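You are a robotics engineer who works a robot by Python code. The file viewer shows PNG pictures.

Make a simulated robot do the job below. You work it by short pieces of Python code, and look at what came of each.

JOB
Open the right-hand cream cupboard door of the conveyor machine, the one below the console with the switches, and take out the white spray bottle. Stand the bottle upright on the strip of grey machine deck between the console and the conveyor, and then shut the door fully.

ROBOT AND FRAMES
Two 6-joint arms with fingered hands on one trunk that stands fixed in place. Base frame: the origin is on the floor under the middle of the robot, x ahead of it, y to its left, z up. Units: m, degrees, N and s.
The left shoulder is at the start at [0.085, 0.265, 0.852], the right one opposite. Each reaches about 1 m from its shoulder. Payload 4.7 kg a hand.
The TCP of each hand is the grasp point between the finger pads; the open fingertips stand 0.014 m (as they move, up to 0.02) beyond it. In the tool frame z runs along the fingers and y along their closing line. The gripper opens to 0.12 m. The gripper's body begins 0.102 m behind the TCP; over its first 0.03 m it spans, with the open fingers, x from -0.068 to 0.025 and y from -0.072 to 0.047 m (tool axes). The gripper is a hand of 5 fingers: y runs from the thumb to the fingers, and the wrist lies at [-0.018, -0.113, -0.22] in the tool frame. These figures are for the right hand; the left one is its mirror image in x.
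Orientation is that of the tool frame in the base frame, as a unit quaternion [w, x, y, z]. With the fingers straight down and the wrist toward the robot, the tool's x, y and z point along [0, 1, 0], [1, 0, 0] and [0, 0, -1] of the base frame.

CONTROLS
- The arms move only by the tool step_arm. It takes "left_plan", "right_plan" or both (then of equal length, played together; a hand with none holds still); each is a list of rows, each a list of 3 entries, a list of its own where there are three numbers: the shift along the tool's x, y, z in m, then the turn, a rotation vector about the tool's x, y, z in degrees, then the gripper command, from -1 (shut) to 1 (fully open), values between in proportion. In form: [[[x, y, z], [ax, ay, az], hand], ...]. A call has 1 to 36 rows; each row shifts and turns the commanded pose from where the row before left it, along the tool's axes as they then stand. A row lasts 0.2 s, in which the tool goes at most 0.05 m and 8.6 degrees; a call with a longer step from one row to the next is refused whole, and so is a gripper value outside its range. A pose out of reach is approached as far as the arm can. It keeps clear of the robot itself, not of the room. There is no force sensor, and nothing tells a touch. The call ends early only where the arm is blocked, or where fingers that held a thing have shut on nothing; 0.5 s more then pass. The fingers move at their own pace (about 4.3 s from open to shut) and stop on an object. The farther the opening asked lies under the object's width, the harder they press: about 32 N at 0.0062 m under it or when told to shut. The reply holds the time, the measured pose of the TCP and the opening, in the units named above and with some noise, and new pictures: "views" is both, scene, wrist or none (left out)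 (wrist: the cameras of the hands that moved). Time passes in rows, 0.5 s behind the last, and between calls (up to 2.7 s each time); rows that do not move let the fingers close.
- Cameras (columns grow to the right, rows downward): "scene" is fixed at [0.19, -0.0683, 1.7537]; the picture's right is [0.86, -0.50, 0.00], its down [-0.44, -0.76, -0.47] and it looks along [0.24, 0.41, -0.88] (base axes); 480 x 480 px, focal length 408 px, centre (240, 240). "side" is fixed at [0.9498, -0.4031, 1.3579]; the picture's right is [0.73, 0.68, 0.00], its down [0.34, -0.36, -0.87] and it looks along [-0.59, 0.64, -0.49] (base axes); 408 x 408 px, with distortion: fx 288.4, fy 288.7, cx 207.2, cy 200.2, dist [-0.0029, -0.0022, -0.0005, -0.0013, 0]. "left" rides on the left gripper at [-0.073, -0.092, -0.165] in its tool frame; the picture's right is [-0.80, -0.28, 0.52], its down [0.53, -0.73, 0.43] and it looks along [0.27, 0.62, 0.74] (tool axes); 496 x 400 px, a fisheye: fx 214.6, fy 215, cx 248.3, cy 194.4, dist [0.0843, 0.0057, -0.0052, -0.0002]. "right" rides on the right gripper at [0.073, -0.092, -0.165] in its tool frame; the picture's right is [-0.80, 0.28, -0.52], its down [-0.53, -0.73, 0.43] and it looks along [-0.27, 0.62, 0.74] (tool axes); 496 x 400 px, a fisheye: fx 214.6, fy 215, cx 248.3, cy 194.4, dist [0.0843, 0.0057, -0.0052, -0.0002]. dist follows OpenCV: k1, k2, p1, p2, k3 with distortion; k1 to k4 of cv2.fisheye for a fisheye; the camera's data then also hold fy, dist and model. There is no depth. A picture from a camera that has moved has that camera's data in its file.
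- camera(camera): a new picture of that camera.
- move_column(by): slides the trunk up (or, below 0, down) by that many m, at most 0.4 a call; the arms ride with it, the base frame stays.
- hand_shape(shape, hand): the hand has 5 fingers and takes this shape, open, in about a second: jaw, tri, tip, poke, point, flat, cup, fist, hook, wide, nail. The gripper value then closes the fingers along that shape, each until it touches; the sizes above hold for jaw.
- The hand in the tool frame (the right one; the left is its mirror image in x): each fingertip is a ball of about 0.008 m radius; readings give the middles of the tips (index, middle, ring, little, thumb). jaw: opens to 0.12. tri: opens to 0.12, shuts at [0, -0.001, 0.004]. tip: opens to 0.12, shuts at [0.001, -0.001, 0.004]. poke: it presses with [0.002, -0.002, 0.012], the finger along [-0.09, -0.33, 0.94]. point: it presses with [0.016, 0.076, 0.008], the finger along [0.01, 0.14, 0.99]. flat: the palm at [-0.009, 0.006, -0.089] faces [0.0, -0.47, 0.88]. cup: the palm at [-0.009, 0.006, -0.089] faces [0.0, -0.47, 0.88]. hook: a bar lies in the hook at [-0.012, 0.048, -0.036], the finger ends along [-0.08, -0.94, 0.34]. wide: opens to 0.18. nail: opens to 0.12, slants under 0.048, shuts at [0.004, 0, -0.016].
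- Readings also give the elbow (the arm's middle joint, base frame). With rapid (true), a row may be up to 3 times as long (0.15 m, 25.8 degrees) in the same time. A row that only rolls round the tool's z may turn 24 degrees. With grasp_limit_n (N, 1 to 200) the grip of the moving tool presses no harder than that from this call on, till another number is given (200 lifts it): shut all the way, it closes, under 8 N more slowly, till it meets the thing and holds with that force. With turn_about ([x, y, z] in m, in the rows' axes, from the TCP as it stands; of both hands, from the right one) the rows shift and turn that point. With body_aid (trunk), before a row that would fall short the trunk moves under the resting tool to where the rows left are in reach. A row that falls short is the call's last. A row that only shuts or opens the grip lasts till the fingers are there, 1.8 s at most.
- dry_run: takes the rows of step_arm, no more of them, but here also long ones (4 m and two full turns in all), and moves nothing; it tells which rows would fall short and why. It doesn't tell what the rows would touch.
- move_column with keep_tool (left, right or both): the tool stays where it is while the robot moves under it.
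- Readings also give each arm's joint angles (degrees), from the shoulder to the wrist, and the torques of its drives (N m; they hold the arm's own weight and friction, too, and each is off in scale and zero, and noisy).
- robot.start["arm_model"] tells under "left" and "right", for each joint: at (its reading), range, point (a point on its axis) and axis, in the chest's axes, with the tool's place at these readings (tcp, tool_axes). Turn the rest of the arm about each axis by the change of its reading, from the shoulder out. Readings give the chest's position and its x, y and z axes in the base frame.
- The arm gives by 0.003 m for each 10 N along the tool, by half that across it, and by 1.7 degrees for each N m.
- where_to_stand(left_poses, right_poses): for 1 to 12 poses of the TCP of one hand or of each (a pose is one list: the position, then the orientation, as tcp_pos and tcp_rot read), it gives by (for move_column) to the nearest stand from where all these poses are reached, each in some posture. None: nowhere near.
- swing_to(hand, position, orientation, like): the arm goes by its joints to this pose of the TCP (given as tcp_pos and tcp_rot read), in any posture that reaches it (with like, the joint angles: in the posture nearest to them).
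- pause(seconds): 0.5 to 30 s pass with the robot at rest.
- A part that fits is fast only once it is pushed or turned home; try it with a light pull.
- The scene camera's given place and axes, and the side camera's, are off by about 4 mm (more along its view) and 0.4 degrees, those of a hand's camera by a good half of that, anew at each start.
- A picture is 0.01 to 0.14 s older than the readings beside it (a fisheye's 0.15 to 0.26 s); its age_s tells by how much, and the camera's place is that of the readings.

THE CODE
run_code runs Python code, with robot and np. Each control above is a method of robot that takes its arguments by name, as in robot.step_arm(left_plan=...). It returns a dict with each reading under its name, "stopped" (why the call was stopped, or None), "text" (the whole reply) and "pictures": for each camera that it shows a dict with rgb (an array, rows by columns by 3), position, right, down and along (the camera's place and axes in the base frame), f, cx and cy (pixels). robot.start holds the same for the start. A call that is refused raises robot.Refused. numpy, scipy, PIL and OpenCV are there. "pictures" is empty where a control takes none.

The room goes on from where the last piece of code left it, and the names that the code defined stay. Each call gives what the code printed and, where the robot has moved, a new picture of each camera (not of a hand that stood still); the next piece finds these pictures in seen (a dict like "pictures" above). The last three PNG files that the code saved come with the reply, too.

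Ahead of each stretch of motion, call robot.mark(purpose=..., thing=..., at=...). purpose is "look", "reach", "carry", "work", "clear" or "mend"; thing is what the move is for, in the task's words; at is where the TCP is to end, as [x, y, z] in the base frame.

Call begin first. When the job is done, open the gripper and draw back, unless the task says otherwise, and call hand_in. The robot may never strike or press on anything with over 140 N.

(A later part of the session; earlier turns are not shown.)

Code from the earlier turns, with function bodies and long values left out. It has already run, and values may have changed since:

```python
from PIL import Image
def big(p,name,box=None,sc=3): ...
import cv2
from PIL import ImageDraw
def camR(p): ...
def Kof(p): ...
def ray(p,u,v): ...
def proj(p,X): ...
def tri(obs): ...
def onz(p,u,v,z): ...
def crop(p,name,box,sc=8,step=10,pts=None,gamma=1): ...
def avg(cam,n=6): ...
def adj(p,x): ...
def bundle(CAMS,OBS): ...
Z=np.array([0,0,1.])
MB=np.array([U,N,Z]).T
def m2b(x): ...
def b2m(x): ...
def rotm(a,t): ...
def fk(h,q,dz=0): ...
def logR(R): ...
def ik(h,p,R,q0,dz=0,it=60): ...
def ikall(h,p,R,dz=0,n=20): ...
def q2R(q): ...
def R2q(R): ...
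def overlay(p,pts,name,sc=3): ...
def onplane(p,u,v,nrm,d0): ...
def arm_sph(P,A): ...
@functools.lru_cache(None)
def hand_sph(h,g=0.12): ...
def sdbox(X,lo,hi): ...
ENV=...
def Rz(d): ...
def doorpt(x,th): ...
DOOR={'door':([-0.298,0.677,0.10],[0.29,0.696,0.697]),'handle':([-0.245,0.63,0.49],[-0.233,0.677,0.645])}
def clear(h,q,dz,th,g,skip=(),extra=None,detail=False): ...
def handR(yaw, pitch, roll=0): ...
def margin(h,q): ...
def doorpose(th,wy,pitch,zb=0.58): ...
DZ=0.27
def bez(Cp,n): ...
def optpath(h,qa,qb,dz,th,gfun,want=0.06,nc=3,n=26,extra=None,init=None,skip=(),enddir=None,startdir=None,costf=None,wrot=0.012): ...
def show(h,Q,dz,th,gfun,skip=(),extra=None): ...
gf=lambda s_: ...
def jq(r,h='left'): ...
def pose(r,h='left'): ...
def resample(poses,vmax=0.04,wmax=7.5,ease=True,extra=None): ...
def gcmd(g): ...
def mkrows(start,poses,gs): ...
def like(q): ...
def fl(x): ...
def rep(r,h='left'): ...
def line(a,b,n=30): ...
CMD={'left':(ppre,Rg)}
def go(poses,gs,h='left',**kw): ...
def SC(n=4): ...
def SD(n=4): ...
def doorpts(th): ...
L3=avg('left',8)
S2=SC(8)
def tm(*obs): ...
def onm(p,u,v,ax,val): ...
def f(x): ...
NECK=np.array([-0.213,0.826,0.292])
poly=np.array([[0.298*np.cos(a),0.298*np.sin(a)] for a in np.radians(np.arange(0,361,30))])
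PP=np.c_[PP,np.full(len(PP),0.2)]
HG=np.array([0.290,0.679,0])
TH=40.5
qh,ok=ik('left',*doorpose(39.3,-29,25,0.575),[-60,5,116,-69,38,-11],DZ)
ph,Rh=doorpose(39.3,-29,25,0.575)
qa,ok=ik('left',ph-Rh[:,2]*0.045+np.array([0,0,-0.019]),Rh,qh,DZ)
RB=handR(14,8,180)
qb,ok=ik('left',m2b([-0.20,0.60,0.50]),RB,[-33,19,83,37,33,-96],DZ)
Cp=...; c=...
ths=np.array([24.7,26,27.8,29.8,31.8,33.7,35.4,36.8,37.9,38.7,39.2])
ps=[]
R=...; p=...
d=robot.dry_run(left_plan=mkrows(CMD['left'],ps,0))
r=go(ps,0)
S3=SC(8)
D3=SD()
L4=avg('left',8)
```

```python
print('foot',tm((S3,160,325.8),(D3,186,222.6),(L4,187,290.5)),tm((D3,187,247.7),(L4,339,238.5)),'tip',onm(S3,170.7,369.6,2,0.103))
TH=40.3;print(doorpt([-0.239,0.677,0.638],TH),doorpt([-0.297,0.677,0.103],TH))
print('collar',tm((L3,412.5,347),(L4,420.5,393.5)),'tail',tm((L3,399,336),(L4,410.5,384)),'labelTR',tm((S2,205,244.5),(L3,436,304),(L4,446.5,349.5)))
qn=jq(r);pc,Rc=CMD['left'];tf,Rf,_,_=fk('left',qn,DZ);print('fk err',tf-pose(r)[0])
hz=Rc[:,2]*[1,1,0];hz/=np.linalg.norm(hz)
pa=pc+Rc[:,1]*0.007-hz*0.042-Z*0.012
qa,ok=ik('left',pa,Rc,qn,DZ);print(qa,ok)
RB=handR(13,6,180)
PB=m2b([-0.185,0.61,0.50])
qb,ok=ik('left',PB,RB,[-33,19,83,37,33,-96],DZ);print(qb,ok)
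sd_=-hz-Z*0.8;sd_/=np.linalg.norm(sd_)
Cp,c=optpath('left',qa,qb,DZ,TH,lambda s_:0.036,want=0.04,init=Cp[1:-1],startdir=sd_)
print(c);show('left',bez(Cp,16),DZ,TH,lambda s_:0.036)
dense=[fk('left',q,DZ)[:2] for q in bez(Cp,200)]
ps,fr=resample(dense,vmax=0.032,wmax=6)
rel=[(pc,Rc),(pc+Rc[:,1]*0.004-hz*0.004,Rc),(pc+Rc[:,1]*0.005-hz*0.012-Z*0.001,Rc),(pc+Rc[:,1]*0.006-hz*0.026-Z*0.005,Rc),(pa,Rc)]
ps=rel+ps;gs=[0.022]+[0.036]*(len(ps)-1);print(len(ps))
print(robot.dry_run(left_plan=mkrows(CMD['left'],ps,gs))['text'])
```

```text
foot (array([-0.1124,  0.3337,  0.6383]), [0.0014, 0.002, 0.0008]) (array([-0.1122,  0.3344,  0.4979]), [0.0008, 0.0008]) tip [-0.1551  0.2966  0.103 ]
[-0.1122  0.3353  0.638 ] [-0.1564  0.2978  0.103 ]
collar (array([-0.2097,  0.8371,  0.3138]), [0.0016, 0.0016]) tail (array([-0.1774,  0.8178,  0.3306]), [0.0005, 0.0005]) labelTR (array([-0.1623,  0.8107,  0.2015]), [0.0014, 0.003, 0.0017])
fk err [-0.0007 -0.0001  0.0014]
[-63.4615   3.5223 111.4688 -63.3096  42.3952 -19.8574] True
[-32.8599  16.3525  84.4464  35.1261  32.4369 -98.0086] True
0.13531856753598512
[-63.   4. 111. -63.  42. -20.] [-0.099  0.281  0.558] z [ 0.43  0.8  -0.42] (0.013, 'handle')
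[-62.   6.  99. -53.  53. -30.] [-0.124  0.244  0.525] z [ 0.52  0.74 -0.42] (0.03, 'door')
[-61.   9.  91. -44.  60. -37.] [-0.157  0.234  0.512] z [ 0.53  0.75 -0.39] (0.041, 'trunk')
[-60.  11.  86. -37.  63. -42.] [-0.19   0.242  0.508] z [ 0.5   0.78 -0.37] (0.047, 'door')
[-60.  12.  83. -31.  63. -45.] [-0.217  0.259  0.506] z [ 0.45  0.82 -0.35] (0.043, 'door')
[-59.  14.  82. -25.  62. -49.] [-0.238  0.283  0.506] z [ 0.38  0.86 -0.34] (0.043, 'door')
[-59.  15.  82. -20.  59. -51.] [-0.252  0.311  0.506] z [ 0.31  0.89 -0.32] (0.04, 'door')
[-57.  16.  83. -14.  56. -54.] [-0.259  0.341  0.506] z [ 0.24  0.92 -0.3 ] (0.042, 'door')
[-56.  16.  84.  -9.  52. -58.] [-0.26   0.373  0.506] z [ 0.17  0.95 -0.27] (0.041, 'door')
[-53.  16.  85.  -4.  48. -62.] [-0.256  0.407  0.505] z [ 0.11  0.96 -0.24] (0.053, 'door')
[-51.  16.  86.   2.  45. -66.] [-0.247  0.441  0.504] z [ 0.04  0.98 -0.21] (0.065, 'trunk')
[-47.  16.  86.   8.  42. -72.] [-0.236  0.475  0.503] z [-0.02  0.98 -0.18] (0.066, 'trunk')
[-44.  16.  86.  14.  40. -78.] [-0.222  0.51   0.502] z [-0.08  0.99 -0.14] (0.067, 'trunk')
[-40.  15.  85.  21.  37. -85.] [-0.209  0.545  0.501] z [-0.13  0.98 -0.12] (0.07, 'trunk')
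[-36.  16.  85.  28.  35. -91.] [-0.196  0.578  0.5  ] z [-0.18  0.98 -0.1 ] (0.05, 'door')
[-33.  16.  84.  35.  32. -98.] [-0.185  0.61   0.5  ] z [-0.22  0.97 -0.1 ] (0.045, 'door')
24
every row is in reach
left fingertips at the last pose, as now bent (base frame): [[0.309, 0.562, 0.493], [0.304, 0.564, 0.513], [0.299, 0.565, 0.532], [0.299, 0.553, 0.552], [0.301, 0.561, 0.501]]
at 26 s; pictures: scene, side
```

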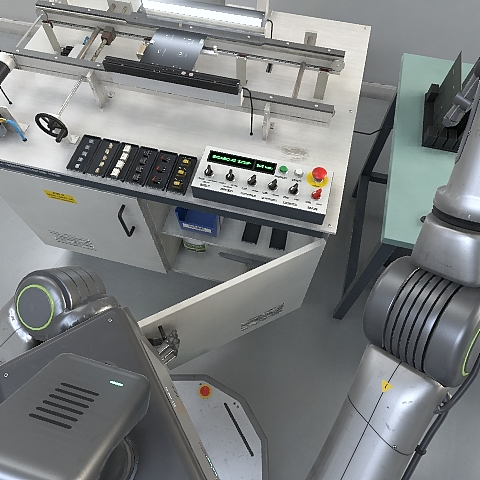

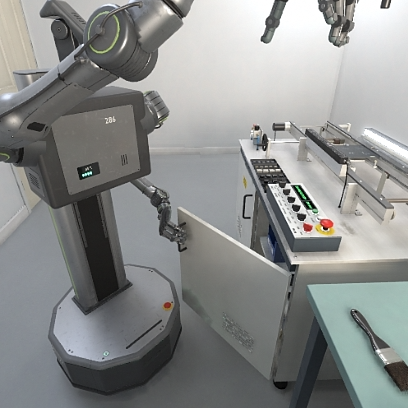

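```python
robot.mark(purpose='clear',thing='right-hand cupboard door handle',at=fl(pa))
r=go(ps[:5],gs[:5]);print(r['left_fingertips'])
D3=SD();L5=avg('left',4)
crop(D3,'b.png',(130,160,320,400),5,pts=doorpts(TH));crop(L5,'c.png',(100,140,496,400),3.5,pts=doorpts(TH),gamma=0.6)
```

```text
t 28.9 stopped None M [-0.0992  0.2798  0.5597] z [ 0.434  0.795 -0.423] open 0.0347 q [-63.8   3.4 112.  -63.8  42.3 -19.5] tq [-14.22   3.52   8.42   1.21   0.91   0.11] chest [0.0012, 0.001, 1.1154]
left joints allow a turn about the tool's z of: [40.0, -70.0]
err M [-0.0003 -0.001   0.0013] [-0.1 -0.1  0.4]
[[-0.0065, 0.0265, 0.0056], [0.0121, 0.027, 0.0039], [0.0329, 0.0269, 0.0003], [0.0495, 0.0304, -0.0141], [0.0005, -0.0273, 0.0034]]
at 29 s; pictures: scene, left, side, b.png, c.png
```

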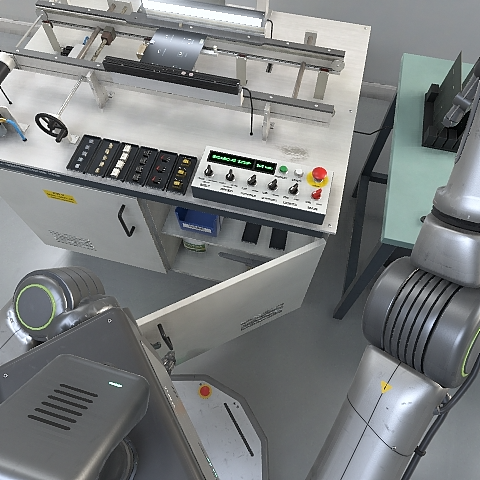

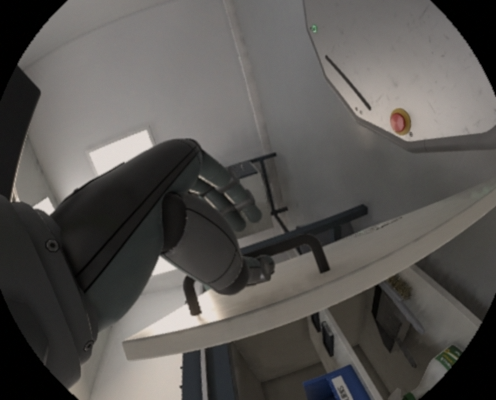

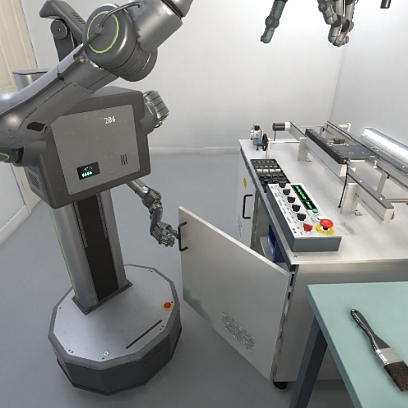

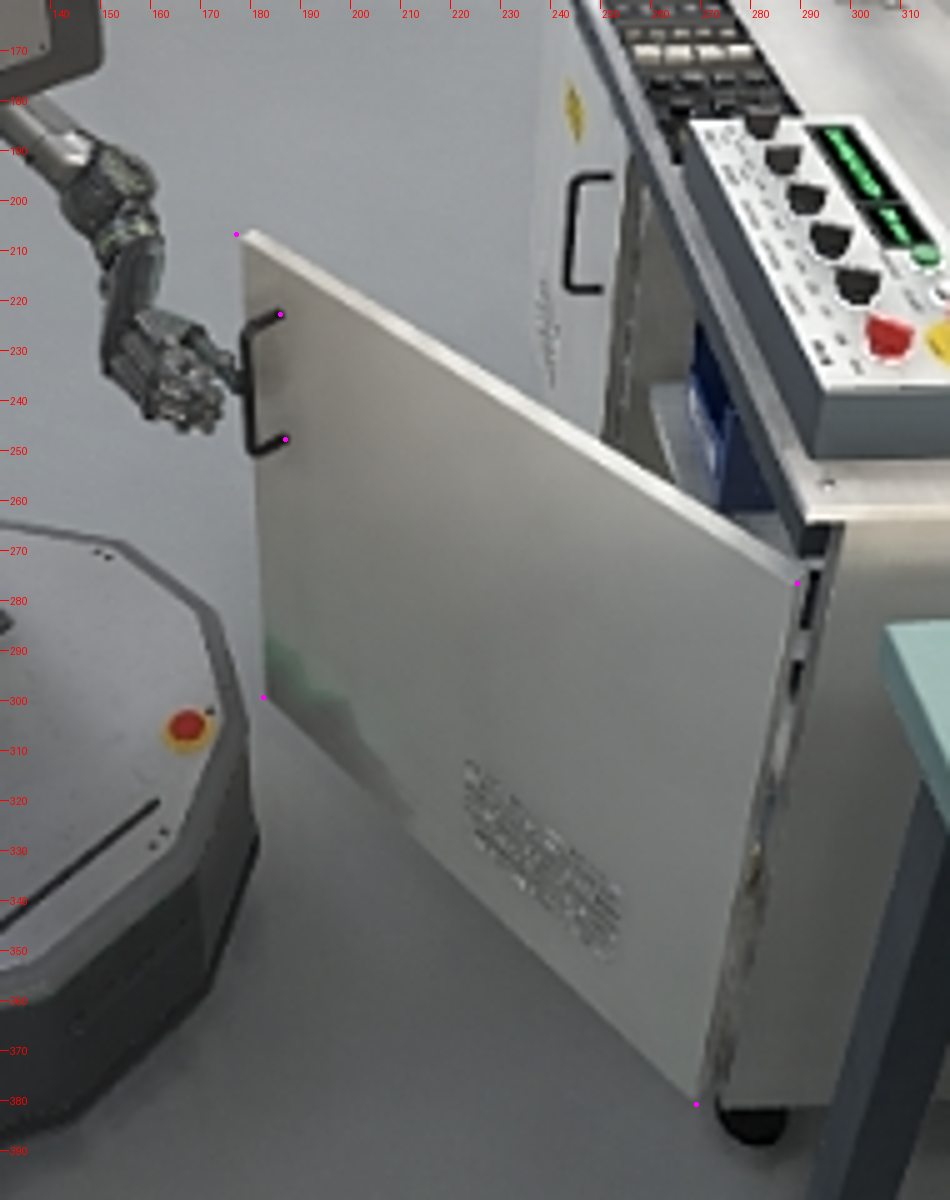

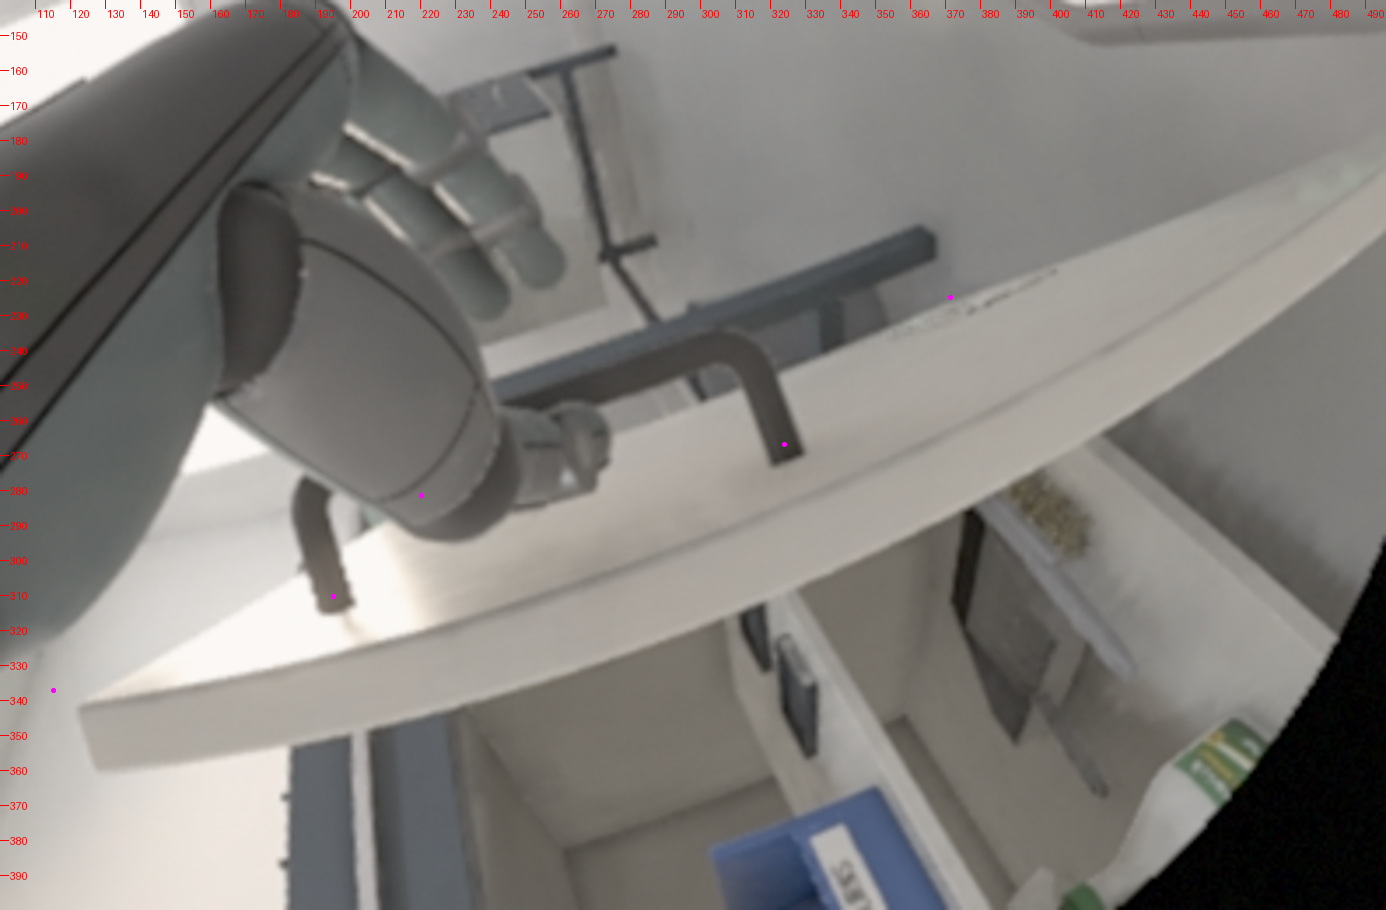

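```python
TH=40.0
robot.mark(purpose='reach',thing='white spray bottle',at=fl(m2b(NECK)))
r=go(ps[5:],gs[5:])
D3=SD();L6=avg('left',6)
crop(D3,'b.png',(130,130,320,400),4,pts=doorpts(TH));crop(L6,'c.png',(100,20,496,400),3.2,gamma=0.6)
qn=jq(r)
for dz in np.linspace(DZ,0.06,6): print(round(dz,3),clear('left',qn,dz,TH,0.036),clear('left',qn,dz,TH,0.12),clear('right',jq(r,'right'),dz,TH,0.12))
```

```text
t 33.2 stopped None M [-0.1851  0.6091  0.4978] z [-0.221  0.969 -0.108] open 0.0347 q [-33.2  16.4  85.   35.1  32.3 -98.1] tq [-4.83  7.19  8.92  0.12  1.74  0.03] chest [0.0029, 0.0028, 1.115]
left joints allow a turn about the tool's z of: [10.0, -310.0]
err M [-0.0001 -0.0009 -0.0022] [-0.1 -0.2  0.2]
0.27 (0.042, 'door') (0.042, 'door') (0.056, 'trunk')
0.228 (0.042, 'door') (0.042, 'door') (0.056, 'trunk')
0.186 (0.042, 'door') (0.042, 'door') (0.056, 'trunk')
0.144 (0.042, 'door') (0.042, 'door') (0.056, 'trunk')
0.102 (0.042, 'door') (0.042, 'door') (0.056, 'trunk')
0.06 (0.042, 'door') (0.042, 'door') (0.056, 'trunk')
at 33 s; pictures: scene, left, side, b.png, c.png
```

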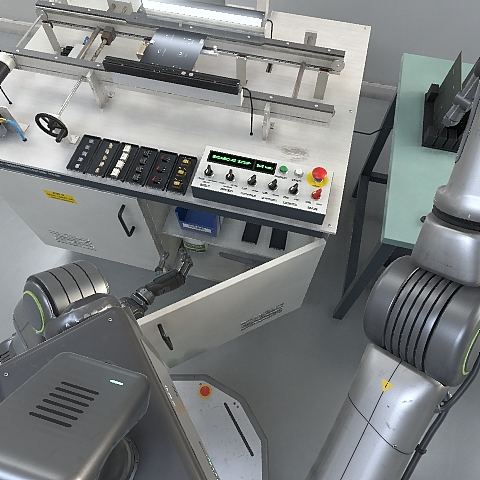

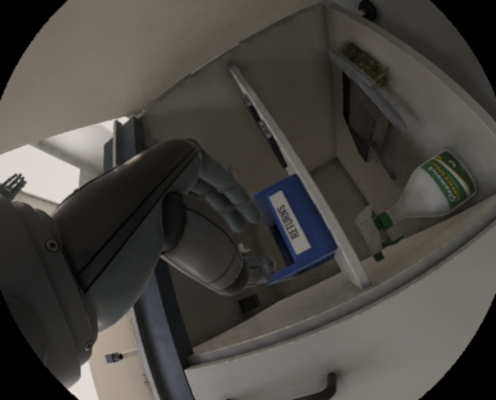

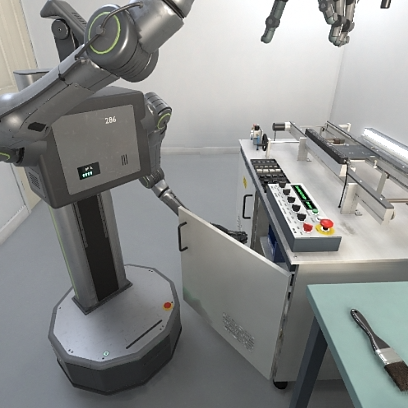

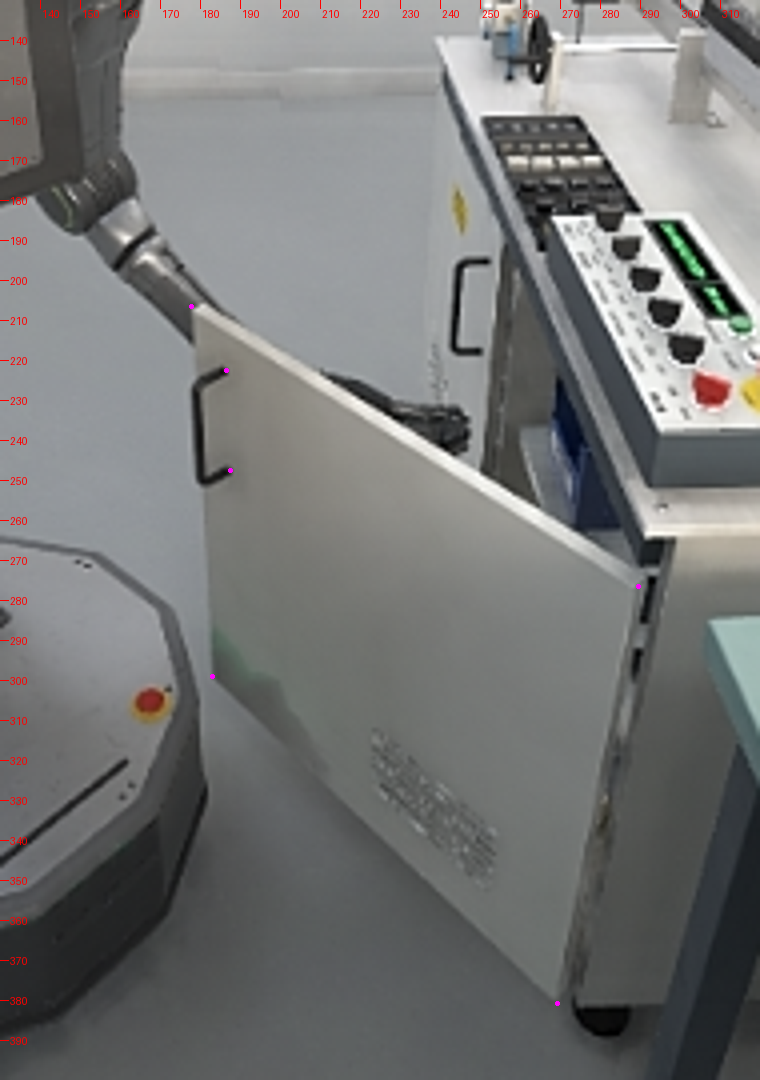

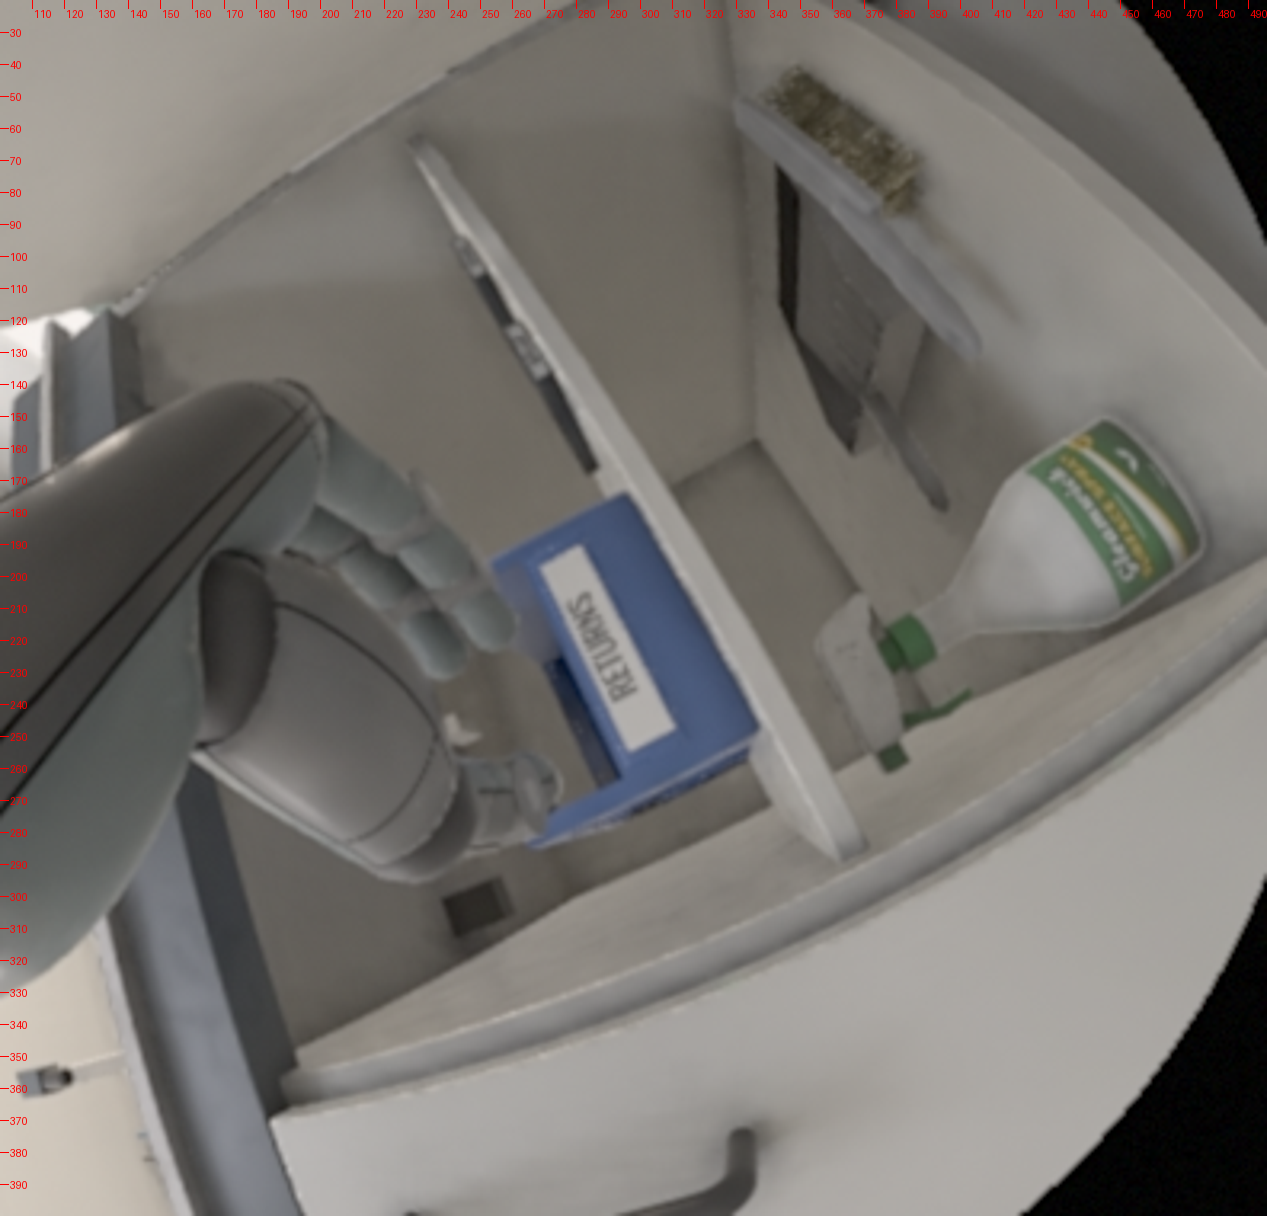

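```python
r=robot.move_column(by=-0.205);rep(r)
DZ=0.065;CMD['left']=(CMD['left'][0]-Z*0.205,CMD['left'][1])
L7=avg('left',8)
crop(L6,'a.png',(320,130,490,300),7,gamma=0.6);crop(L7,'b.png',(200,120,440,340),5,gamma=0.6)
```

```text
t 36.4 stopped None M [-0.1848  0.6084  0.2948] z [-0.22   0.969 -0.108] open 0.0347 q [-33.2  16.4  85.   35.1  32.3 -98.1] tq [-4.79  7.31  8.41  0.02  1.89  0.09] chest [0.0023, 0.0024, 0.9116]
at 36 s; pictures: scene, right, left, side, a.png, b.png
```

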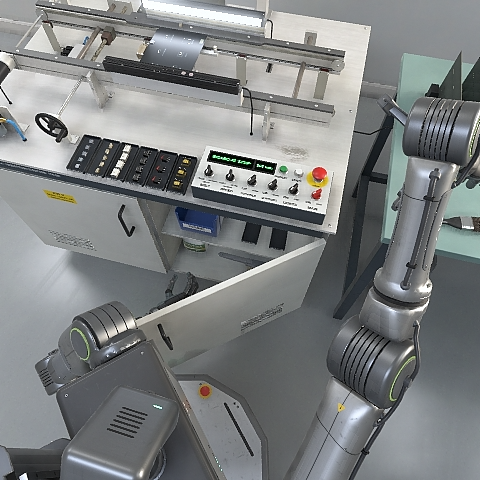

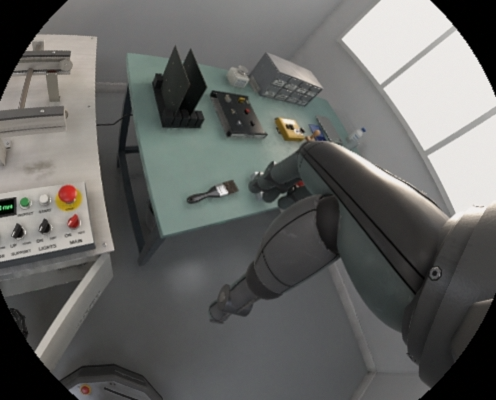

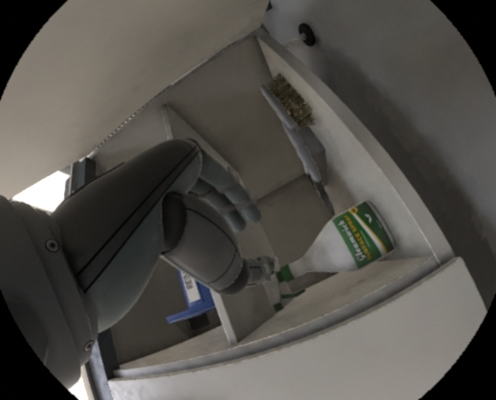

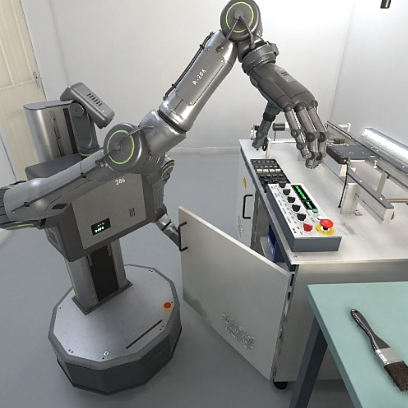

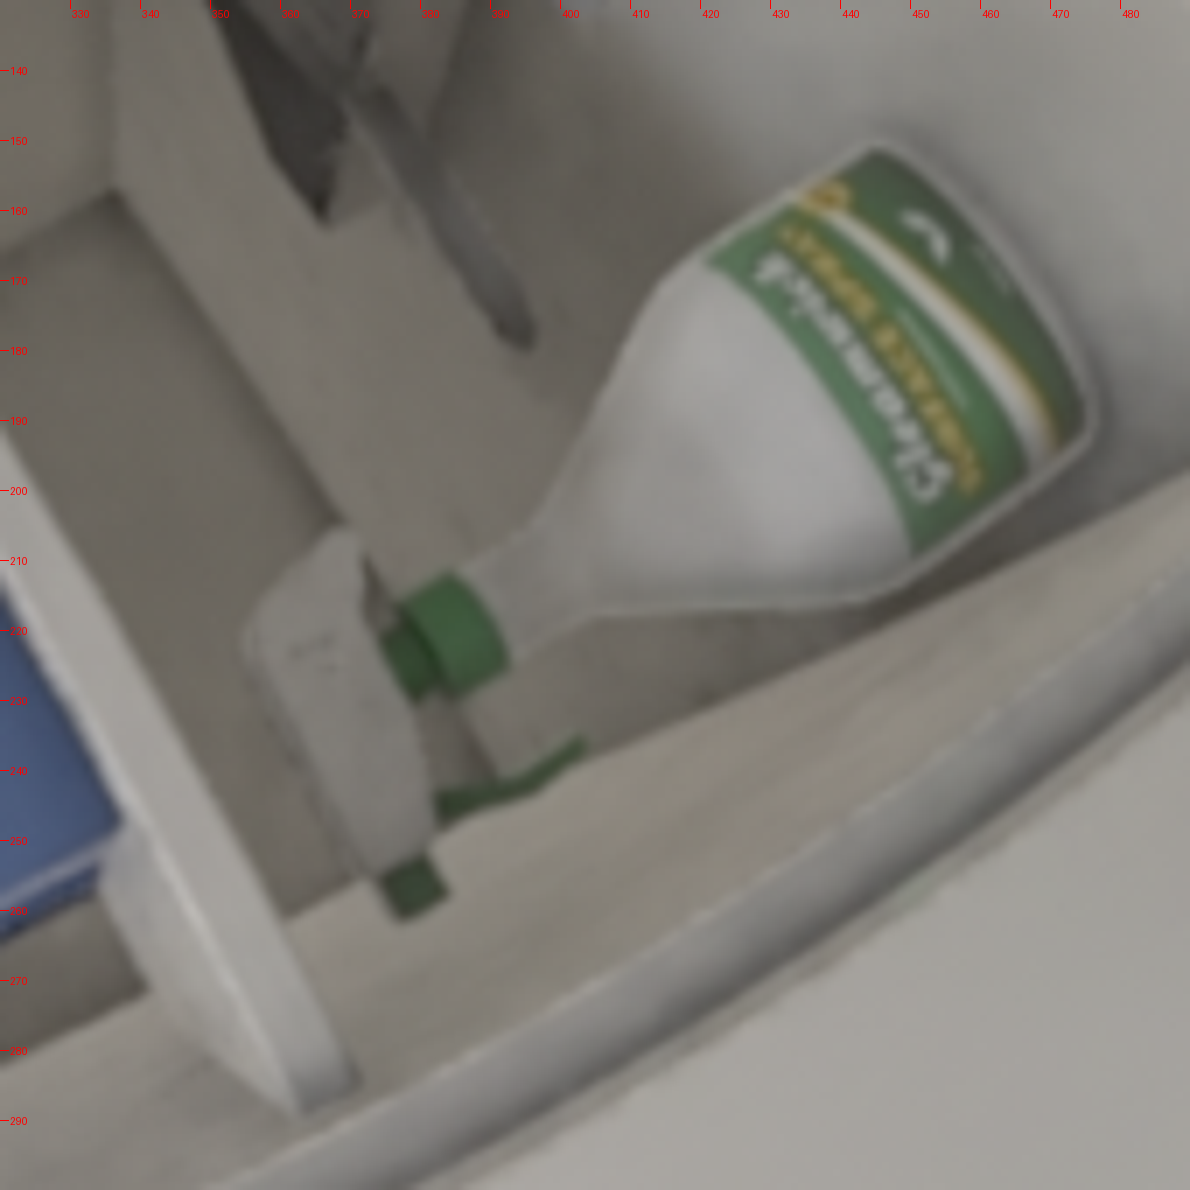

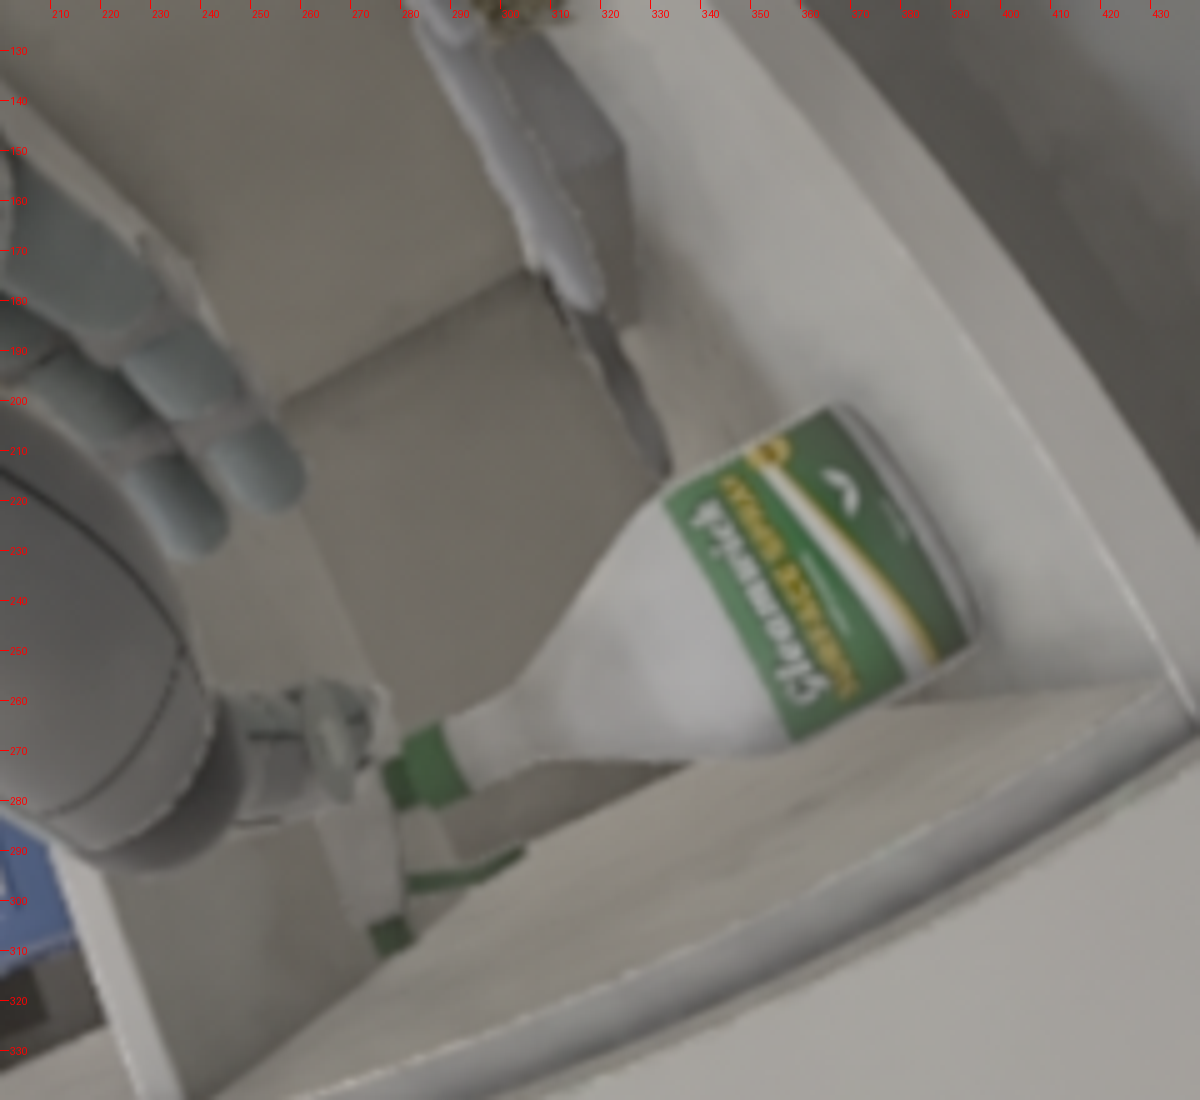

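```python
print('collar',tm((L6,385,220.5),(L7,287,273),(L3,412.5,347)))
print('nozzle',tm((L6,379,256.7),(L7,278.2,307)))
print('trigger tip',tm((L6,403.5,236.3),(L7,304.5,290),(L3,429,357.5)))
print('trigger root',tm((L6,382.3,245),(L7,281.3,296.8),(L3,412.5,366.5)))
print('tail',tm((L6,369.5,205),(L7,276,256.8),(L3,399,336)))
print('logo',tm((L6,453,162.5),(L7,369,216.5),(L3,461,297)))
print('G',tm((L6,452.3,199.3),(L7,360,258.3),(L3,465,324)))
print('labTR',tm((L6,420.5,167),(L7,332.5,219.5)),'labTL',tm((L6,450.5,209.7),(L7,358.5,268.2)),'BR',tm((L6,445.5,151),(L7,365.3,201.2)),'BL',tm((L6,475,191),(L7,394.3,248)))
print('shelf corner',tm((L6,371.5,285),(L7,237,341)))
print('floor corner',onm(L7,432,255,1,0.696),onm(L7,380,167,1,0.696))
def rect(p,name,n,u0=-0.31,u1=-0.11,z0=0.10,z1=0.43,sc=3000,gamma=0.6):
    us=np.arange(u0,u1,1/sc);zs=np.arange(z1,z0,-1/sc);UU,ZZ=np.meshgrid(us,zs)
    X=np.stack([UU,np.full_like(UU,n),ZZ],-1)@MB.T;c=(X-p['position'])@np.linalg.inv(camR(p)).T
    rr=np.hypot(c[...,0],c[...,1]);th=np.arctan2(rr,c[...,2]);k=p['dist'];td=th*(1+k[0]*th**2+k[1]*th**4+k[2]*th**6+k[3]*th**8)
    mx=p['cx']+p['f']*td*c[...,0]/rr-0.5;my=p['cy']+p['fy']*td*c[...,1]/rr-0.5
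    im=cv2.remap((255*(np.array(p['rgb'])/255)**gamma).astype(np.float32),mx.astype(np.float32),my.astype(np.float32),cv2.INTER_CUBIC)
    im=Image.fromarray(im.clip(0,255).astype(np.uint8));dr=ImageDraw.Draw(im)
    for u in np.arange(u0,u1,0.02):
        dr.text(((u-u0)*sc,0),f'{u:.2f}',fill=(255,0,0))
        for z in np.arange(z0,z1,0.02): x,y=(u-u0)*sc,(z1-z)*sc;dr.ellipse([x-1,y-1,x+1,y+1],fill=(255,0,0))
    for z in np.arange(z0,z1,0.02): dr.text((3,(z1-z)*sc),f'{z:.2f}',fill=(255,0,0))
    im.save(name)
rect(L6,'a.png',0.826);rect(L7,'b.png',0.826)
```

```text
collar (array([-0.2145,  0.8244,  0.3209]), [0.0028, 0.0014, 0.0022])
nozzle (array([-0.2655,  0.8346,  0.3639]), [0.0012, 0.0012])
trigger tip (array([-0.2549,  0.8257,  0.3054]), [0.0036, 0.0023, 0.003])
trigger root (array([-0.2496,  0.8231,  0.3483]), [0.0027, 0.0015, 0.0019])
tail (array([-0.1761,  0.8284,  0.3285]), [0.0033, 0.0029, 0.0028])
logo (array([-0.1947,  0.8039,  0.1469]), [0.0047, 0.0021, 0.0043])
G (array([-0.2485,  0.8065,  0.1949]), [0.0041, 0.0016, 0.0033])
labTR (array([-0.165 ,  0.8298,  0.2004]), [0.0001, 0.0001]) labTL (array([-0.2636,  0.8282,  0.2015]), [0.0009, 0.0009]) BR (array([-0.1656,  0.83  ,  0.1295]), [0.0001, 0.0001]) BL (array([-0.264 ,  0.8341,  0.1271]), [0.001, 0.001])
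shelf corner (array([-0.2845,  0.7274,  0.4111]), [0.0001, 0.0001])
floor corner [-0.2859  0.696   0.1288] [-0.1597  0.696   0.1236]
at 36 s; pictures: a.png, b.png
```

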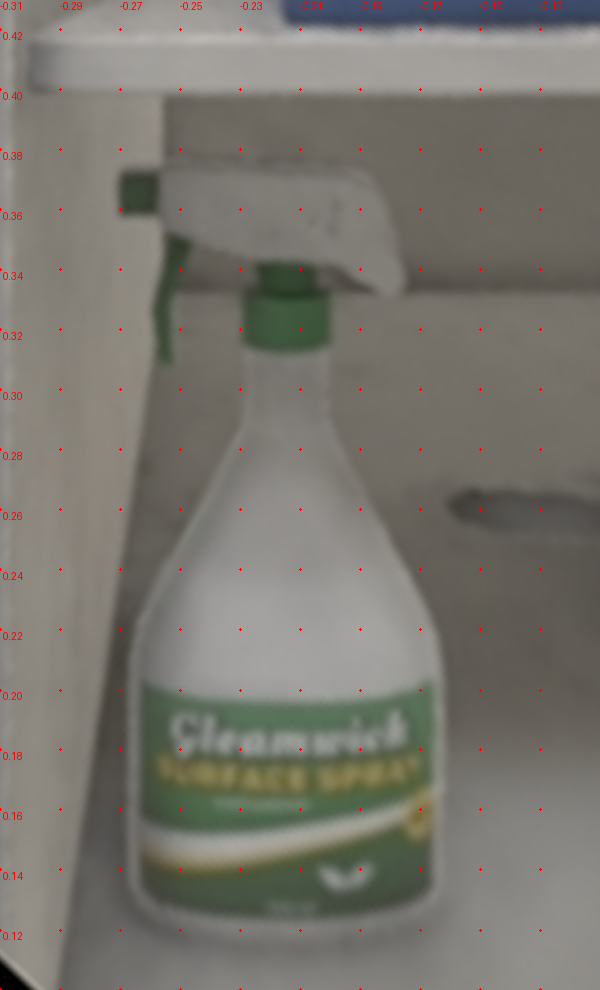

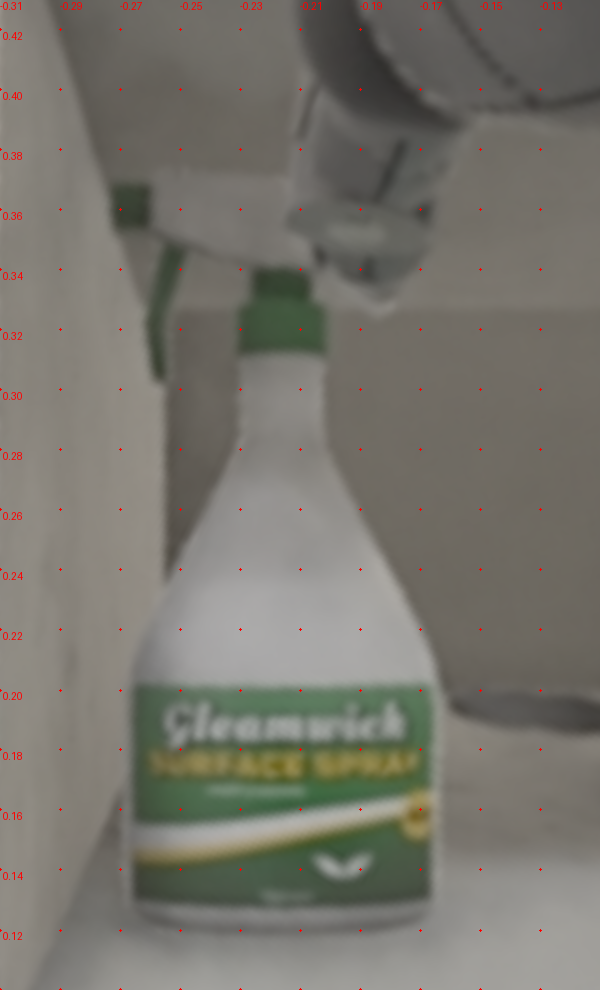

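```python
r=robot.hand_shape(shape='tri',hand='left');rep(r);print(r['left_fingertips'])
L8=avg('left',6);S4=SC();R4=avg('right',4)
crop(L8,'a.png',(150,120,420,360),4.5,gamma=0.6);crop(S4,'b.png',(130,250,230,330),10,gamma=0.6)
```

```text
t 37.3 stopped None M [-0.1848  0.6083  0.2947] z [-0.22   0.969 -0.108] open 0.1143 q [-33.2  16.4  85.   35.   32.3 -97.9] tq [-5.06  7.75  8.51  0.16  1.77 -0.01] chest [0.0022, 0.0024, 0.9115]
[[-0.0102, 0.0664, 0.0046], [0.0108, 0.0681, 0.0056], [0.0301, -0.0094, -0.0601], [0.0429, -0.0098, -0.0662], [0.0005, -0.0696, 0.0015]]
at 37 s; pictures: scene, left, side, a.png, b.png
```

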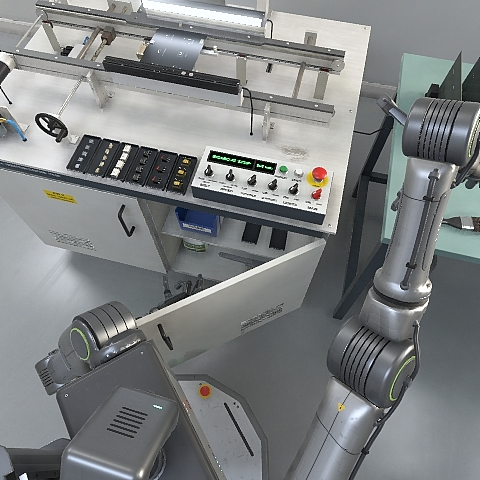

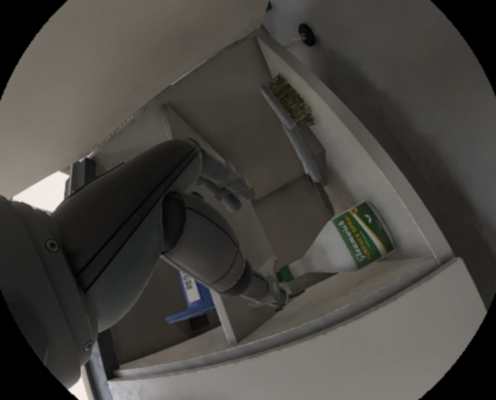

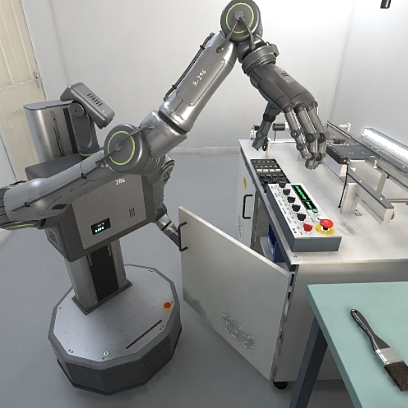

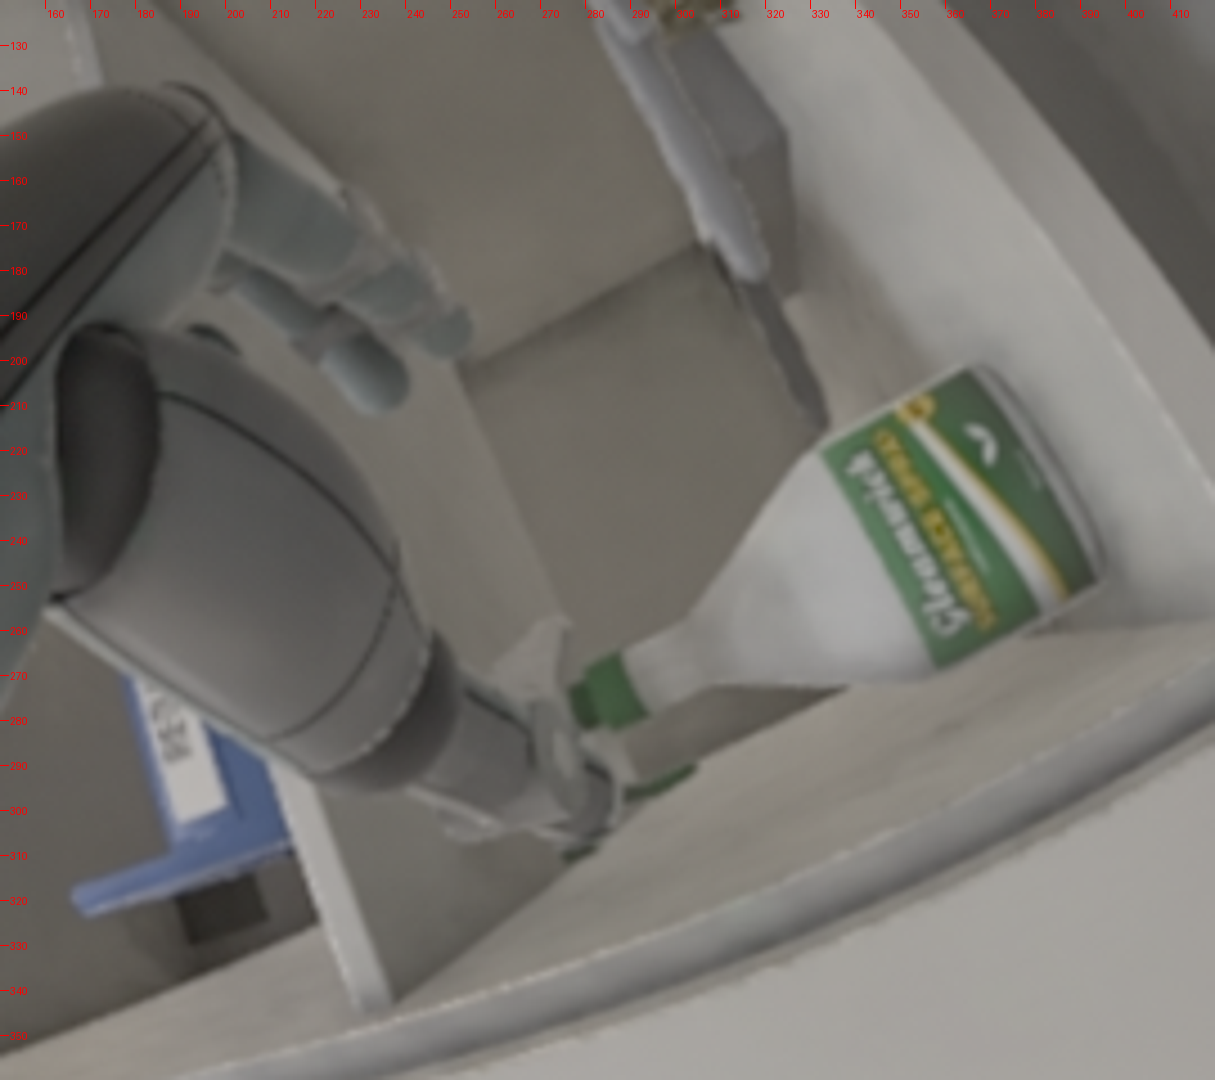

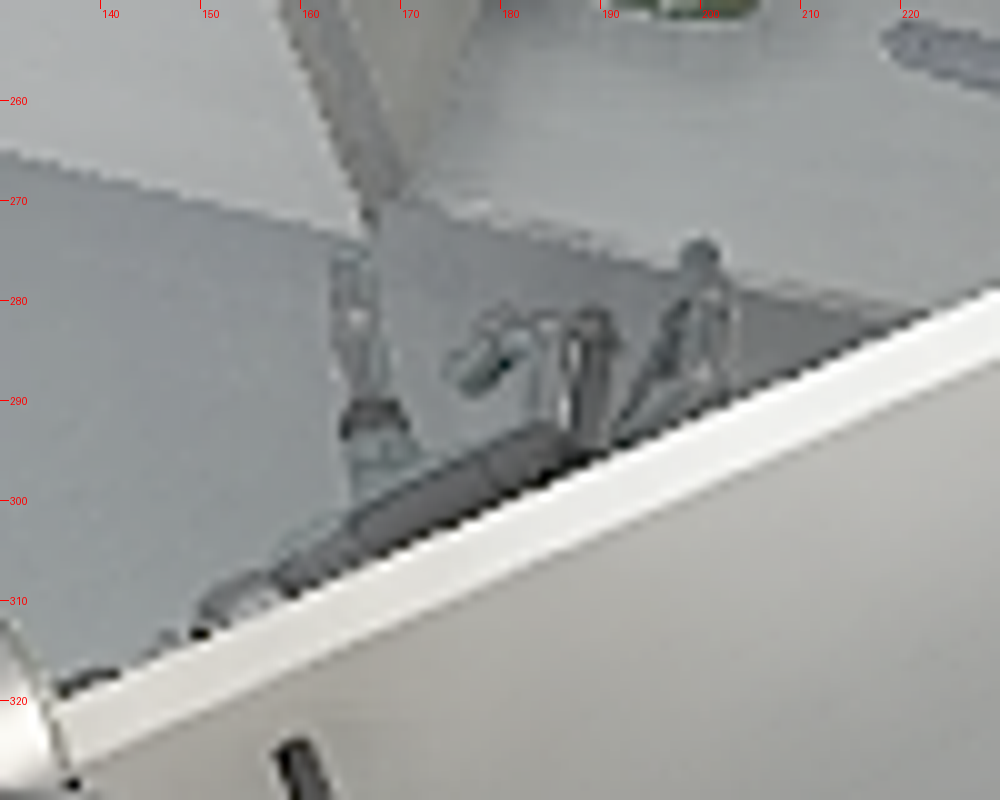

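```python
p,R=pose(r)
for uv,z in(((183,281),0.33),((180,280.5),0.33),((189,280.8),0.35)): print(R.T@(onz(S4,*uv,z)-p))
NECK=np.array([-0.2145,0.831,0.2965])
ENV['shelf']=([-0.29,0.718,0.407],[0.28,1.3,0.428])
PG=m2b(NECK);hz=RB[:,2]*[1,1,0];hz/=np.linalg.norm(hz)
p0=CMD['left'][0]
dense=[(x,RB) for x in bez([p0,p0+m2b([-0.006,0.08,0]),PG-hz*0.07,PG],80)]
q=jq(r)
for x,Rx in dense[::10]+dense[-1:]:
    q,ok=ik('left',x,Rx,q,DZ);c=clear('left',q,DZ,TH,0.05,detail=True);print(q.round(),ok,{k:round(float(c[k]),3) for k in('door','divider','shelf','leftcab','lhandle')})
ps,fr=resample(dense,vmax=0.016);print(len(ps))
d=robot.dry_run(left_plan=mkrows(CMD['left'],ps,0.045));print(d['text'])
```

```text
[ 0.032   0.0103 -0.0324]
[ 0.0322 -0.0011 -0.0307]
[ 0.0512  0.0356 -0.041 ]
[-33.  16.  84.  35.  32. -98.] True {'door': 0.042, 'divider': 0.102, 'shelf': 0.116, 'leftcab': 0.099, 'lhandle': 0.229}
[-30.  19.  82.  38.  32. -98.] True {'door': 0.066, 'divider': 0.078, 'shelf': 0.093, 'leftcab': 0.08, 'lhandle': 0.215}
[-28.  21.  80.  40.  31. -98.] True {'door': 0.08, 'divider': 0.058, 'shelf': 0.07, 'leftcab': 0.068, 'lhandle': 0.199}
[-25.  23.  78.  41.  31. -96.] True {'door': 0.073, 'divider': 0.048, 'shelf': 0.054, 'leftcab': 0.064, 'lhandle': 0.186}
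[-23.  26.  75.  41.  31. -95.] True {'door': 0.066, 'divider': 0.045, 'shelf': 0.045, 'leftcab': 0.061, 'lhandle': 0.176}
[-20.  27.  71.  41.  31. -92.] True {'door': 0.058, 'divider': 0.041, 'shelf': 0.041, 'leftcab': 0.057, 'lhandle': 0.163}
[-18.  29.  67.  39.  31. -89.] True {'door': 0.05, 'divider': 0.036, 'shelf': 0.037, 'leftcab': 0.052, 'lhandle': 0.148}
[-15.  31.  63.  37.  32. -85.] True {'door': 0.042, 'divider': 0.031, 'shelf': 0.035, 'leftcab': 0.037, 'lhandle': 0.129}
[-12.  32.  58.  35.  32. -81.] True {'door': 0.035, 'divider': 0.017, 'shelf': 0.031, 'leftcab': 0.023, 'lhandle': 0.112}
16
every row is in reach
left fingertips at the last pose, as now bent (base frame): [[0.495, 0.706, 0.286], [0.497, 0.708, 0.306], [0.399, 0.696, 0.333], [0.395, 0.692, 0.346], [0.379, 0.777, 0.296]]
at 37 s; pictures: scene, side
```

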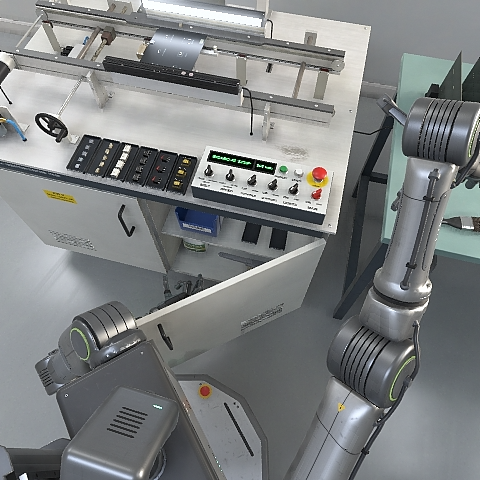

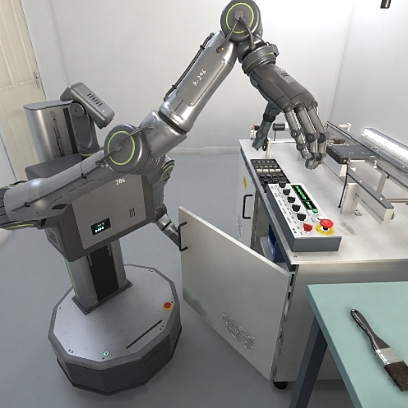

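```python
RG=handR(15,6,180);hz=RG[:,2]*[1,1,0];hz/=np.linalg.norm(hz)
dense=[(x,handR(13+2*min(1,i/55),6,180)) for i,x in enumerate(bez([p0,p0+m2b([-0.004,0.08,0]),PG-hz*0.07,PG],80))]
ps,fr=resample(dense,vmax=0.015)
r=go(ps,0.046);print(r['left_fingertips'])
L9=avg('left',6)
crop(L9,'a.png',(170,110,430,330),5,gamma=0.55,pts=[m2b([NECK[0],NECK[1],z]) for z in(0.122,0.2,0.283,0.312,0.331)]+[m2b([-0.2565,0.832,0.305])])
```

```text
t 41.1 stopped None M [-0.2141  0.8306  0.2962] z [-0.257  0.96  -0.108] open 0.0457 q [-12.6  31.8  60.4  40.2  31.5 -86.2] tq [ 3.42 16.99  6.82  0.33  1.71  0.05] chest [0.0035, 0.0019, 0.9117]
left joints allow a turn about the tool's z of: [10.0, -40.0]
err M [ 0.0004 -0.0004 -0.0003] [-0.  -0.2 -0.2]
[[-0.0099, 0.0308, 0.0049], [0.01, 0.0314, 0.0057], [0.0304, -0.0087, -0.0665], [0.0442, -0.0095, -0.074], [0.0004, -0.032, 0.0036]]
at 41 s; pictures: scene, left, side, a.png
```

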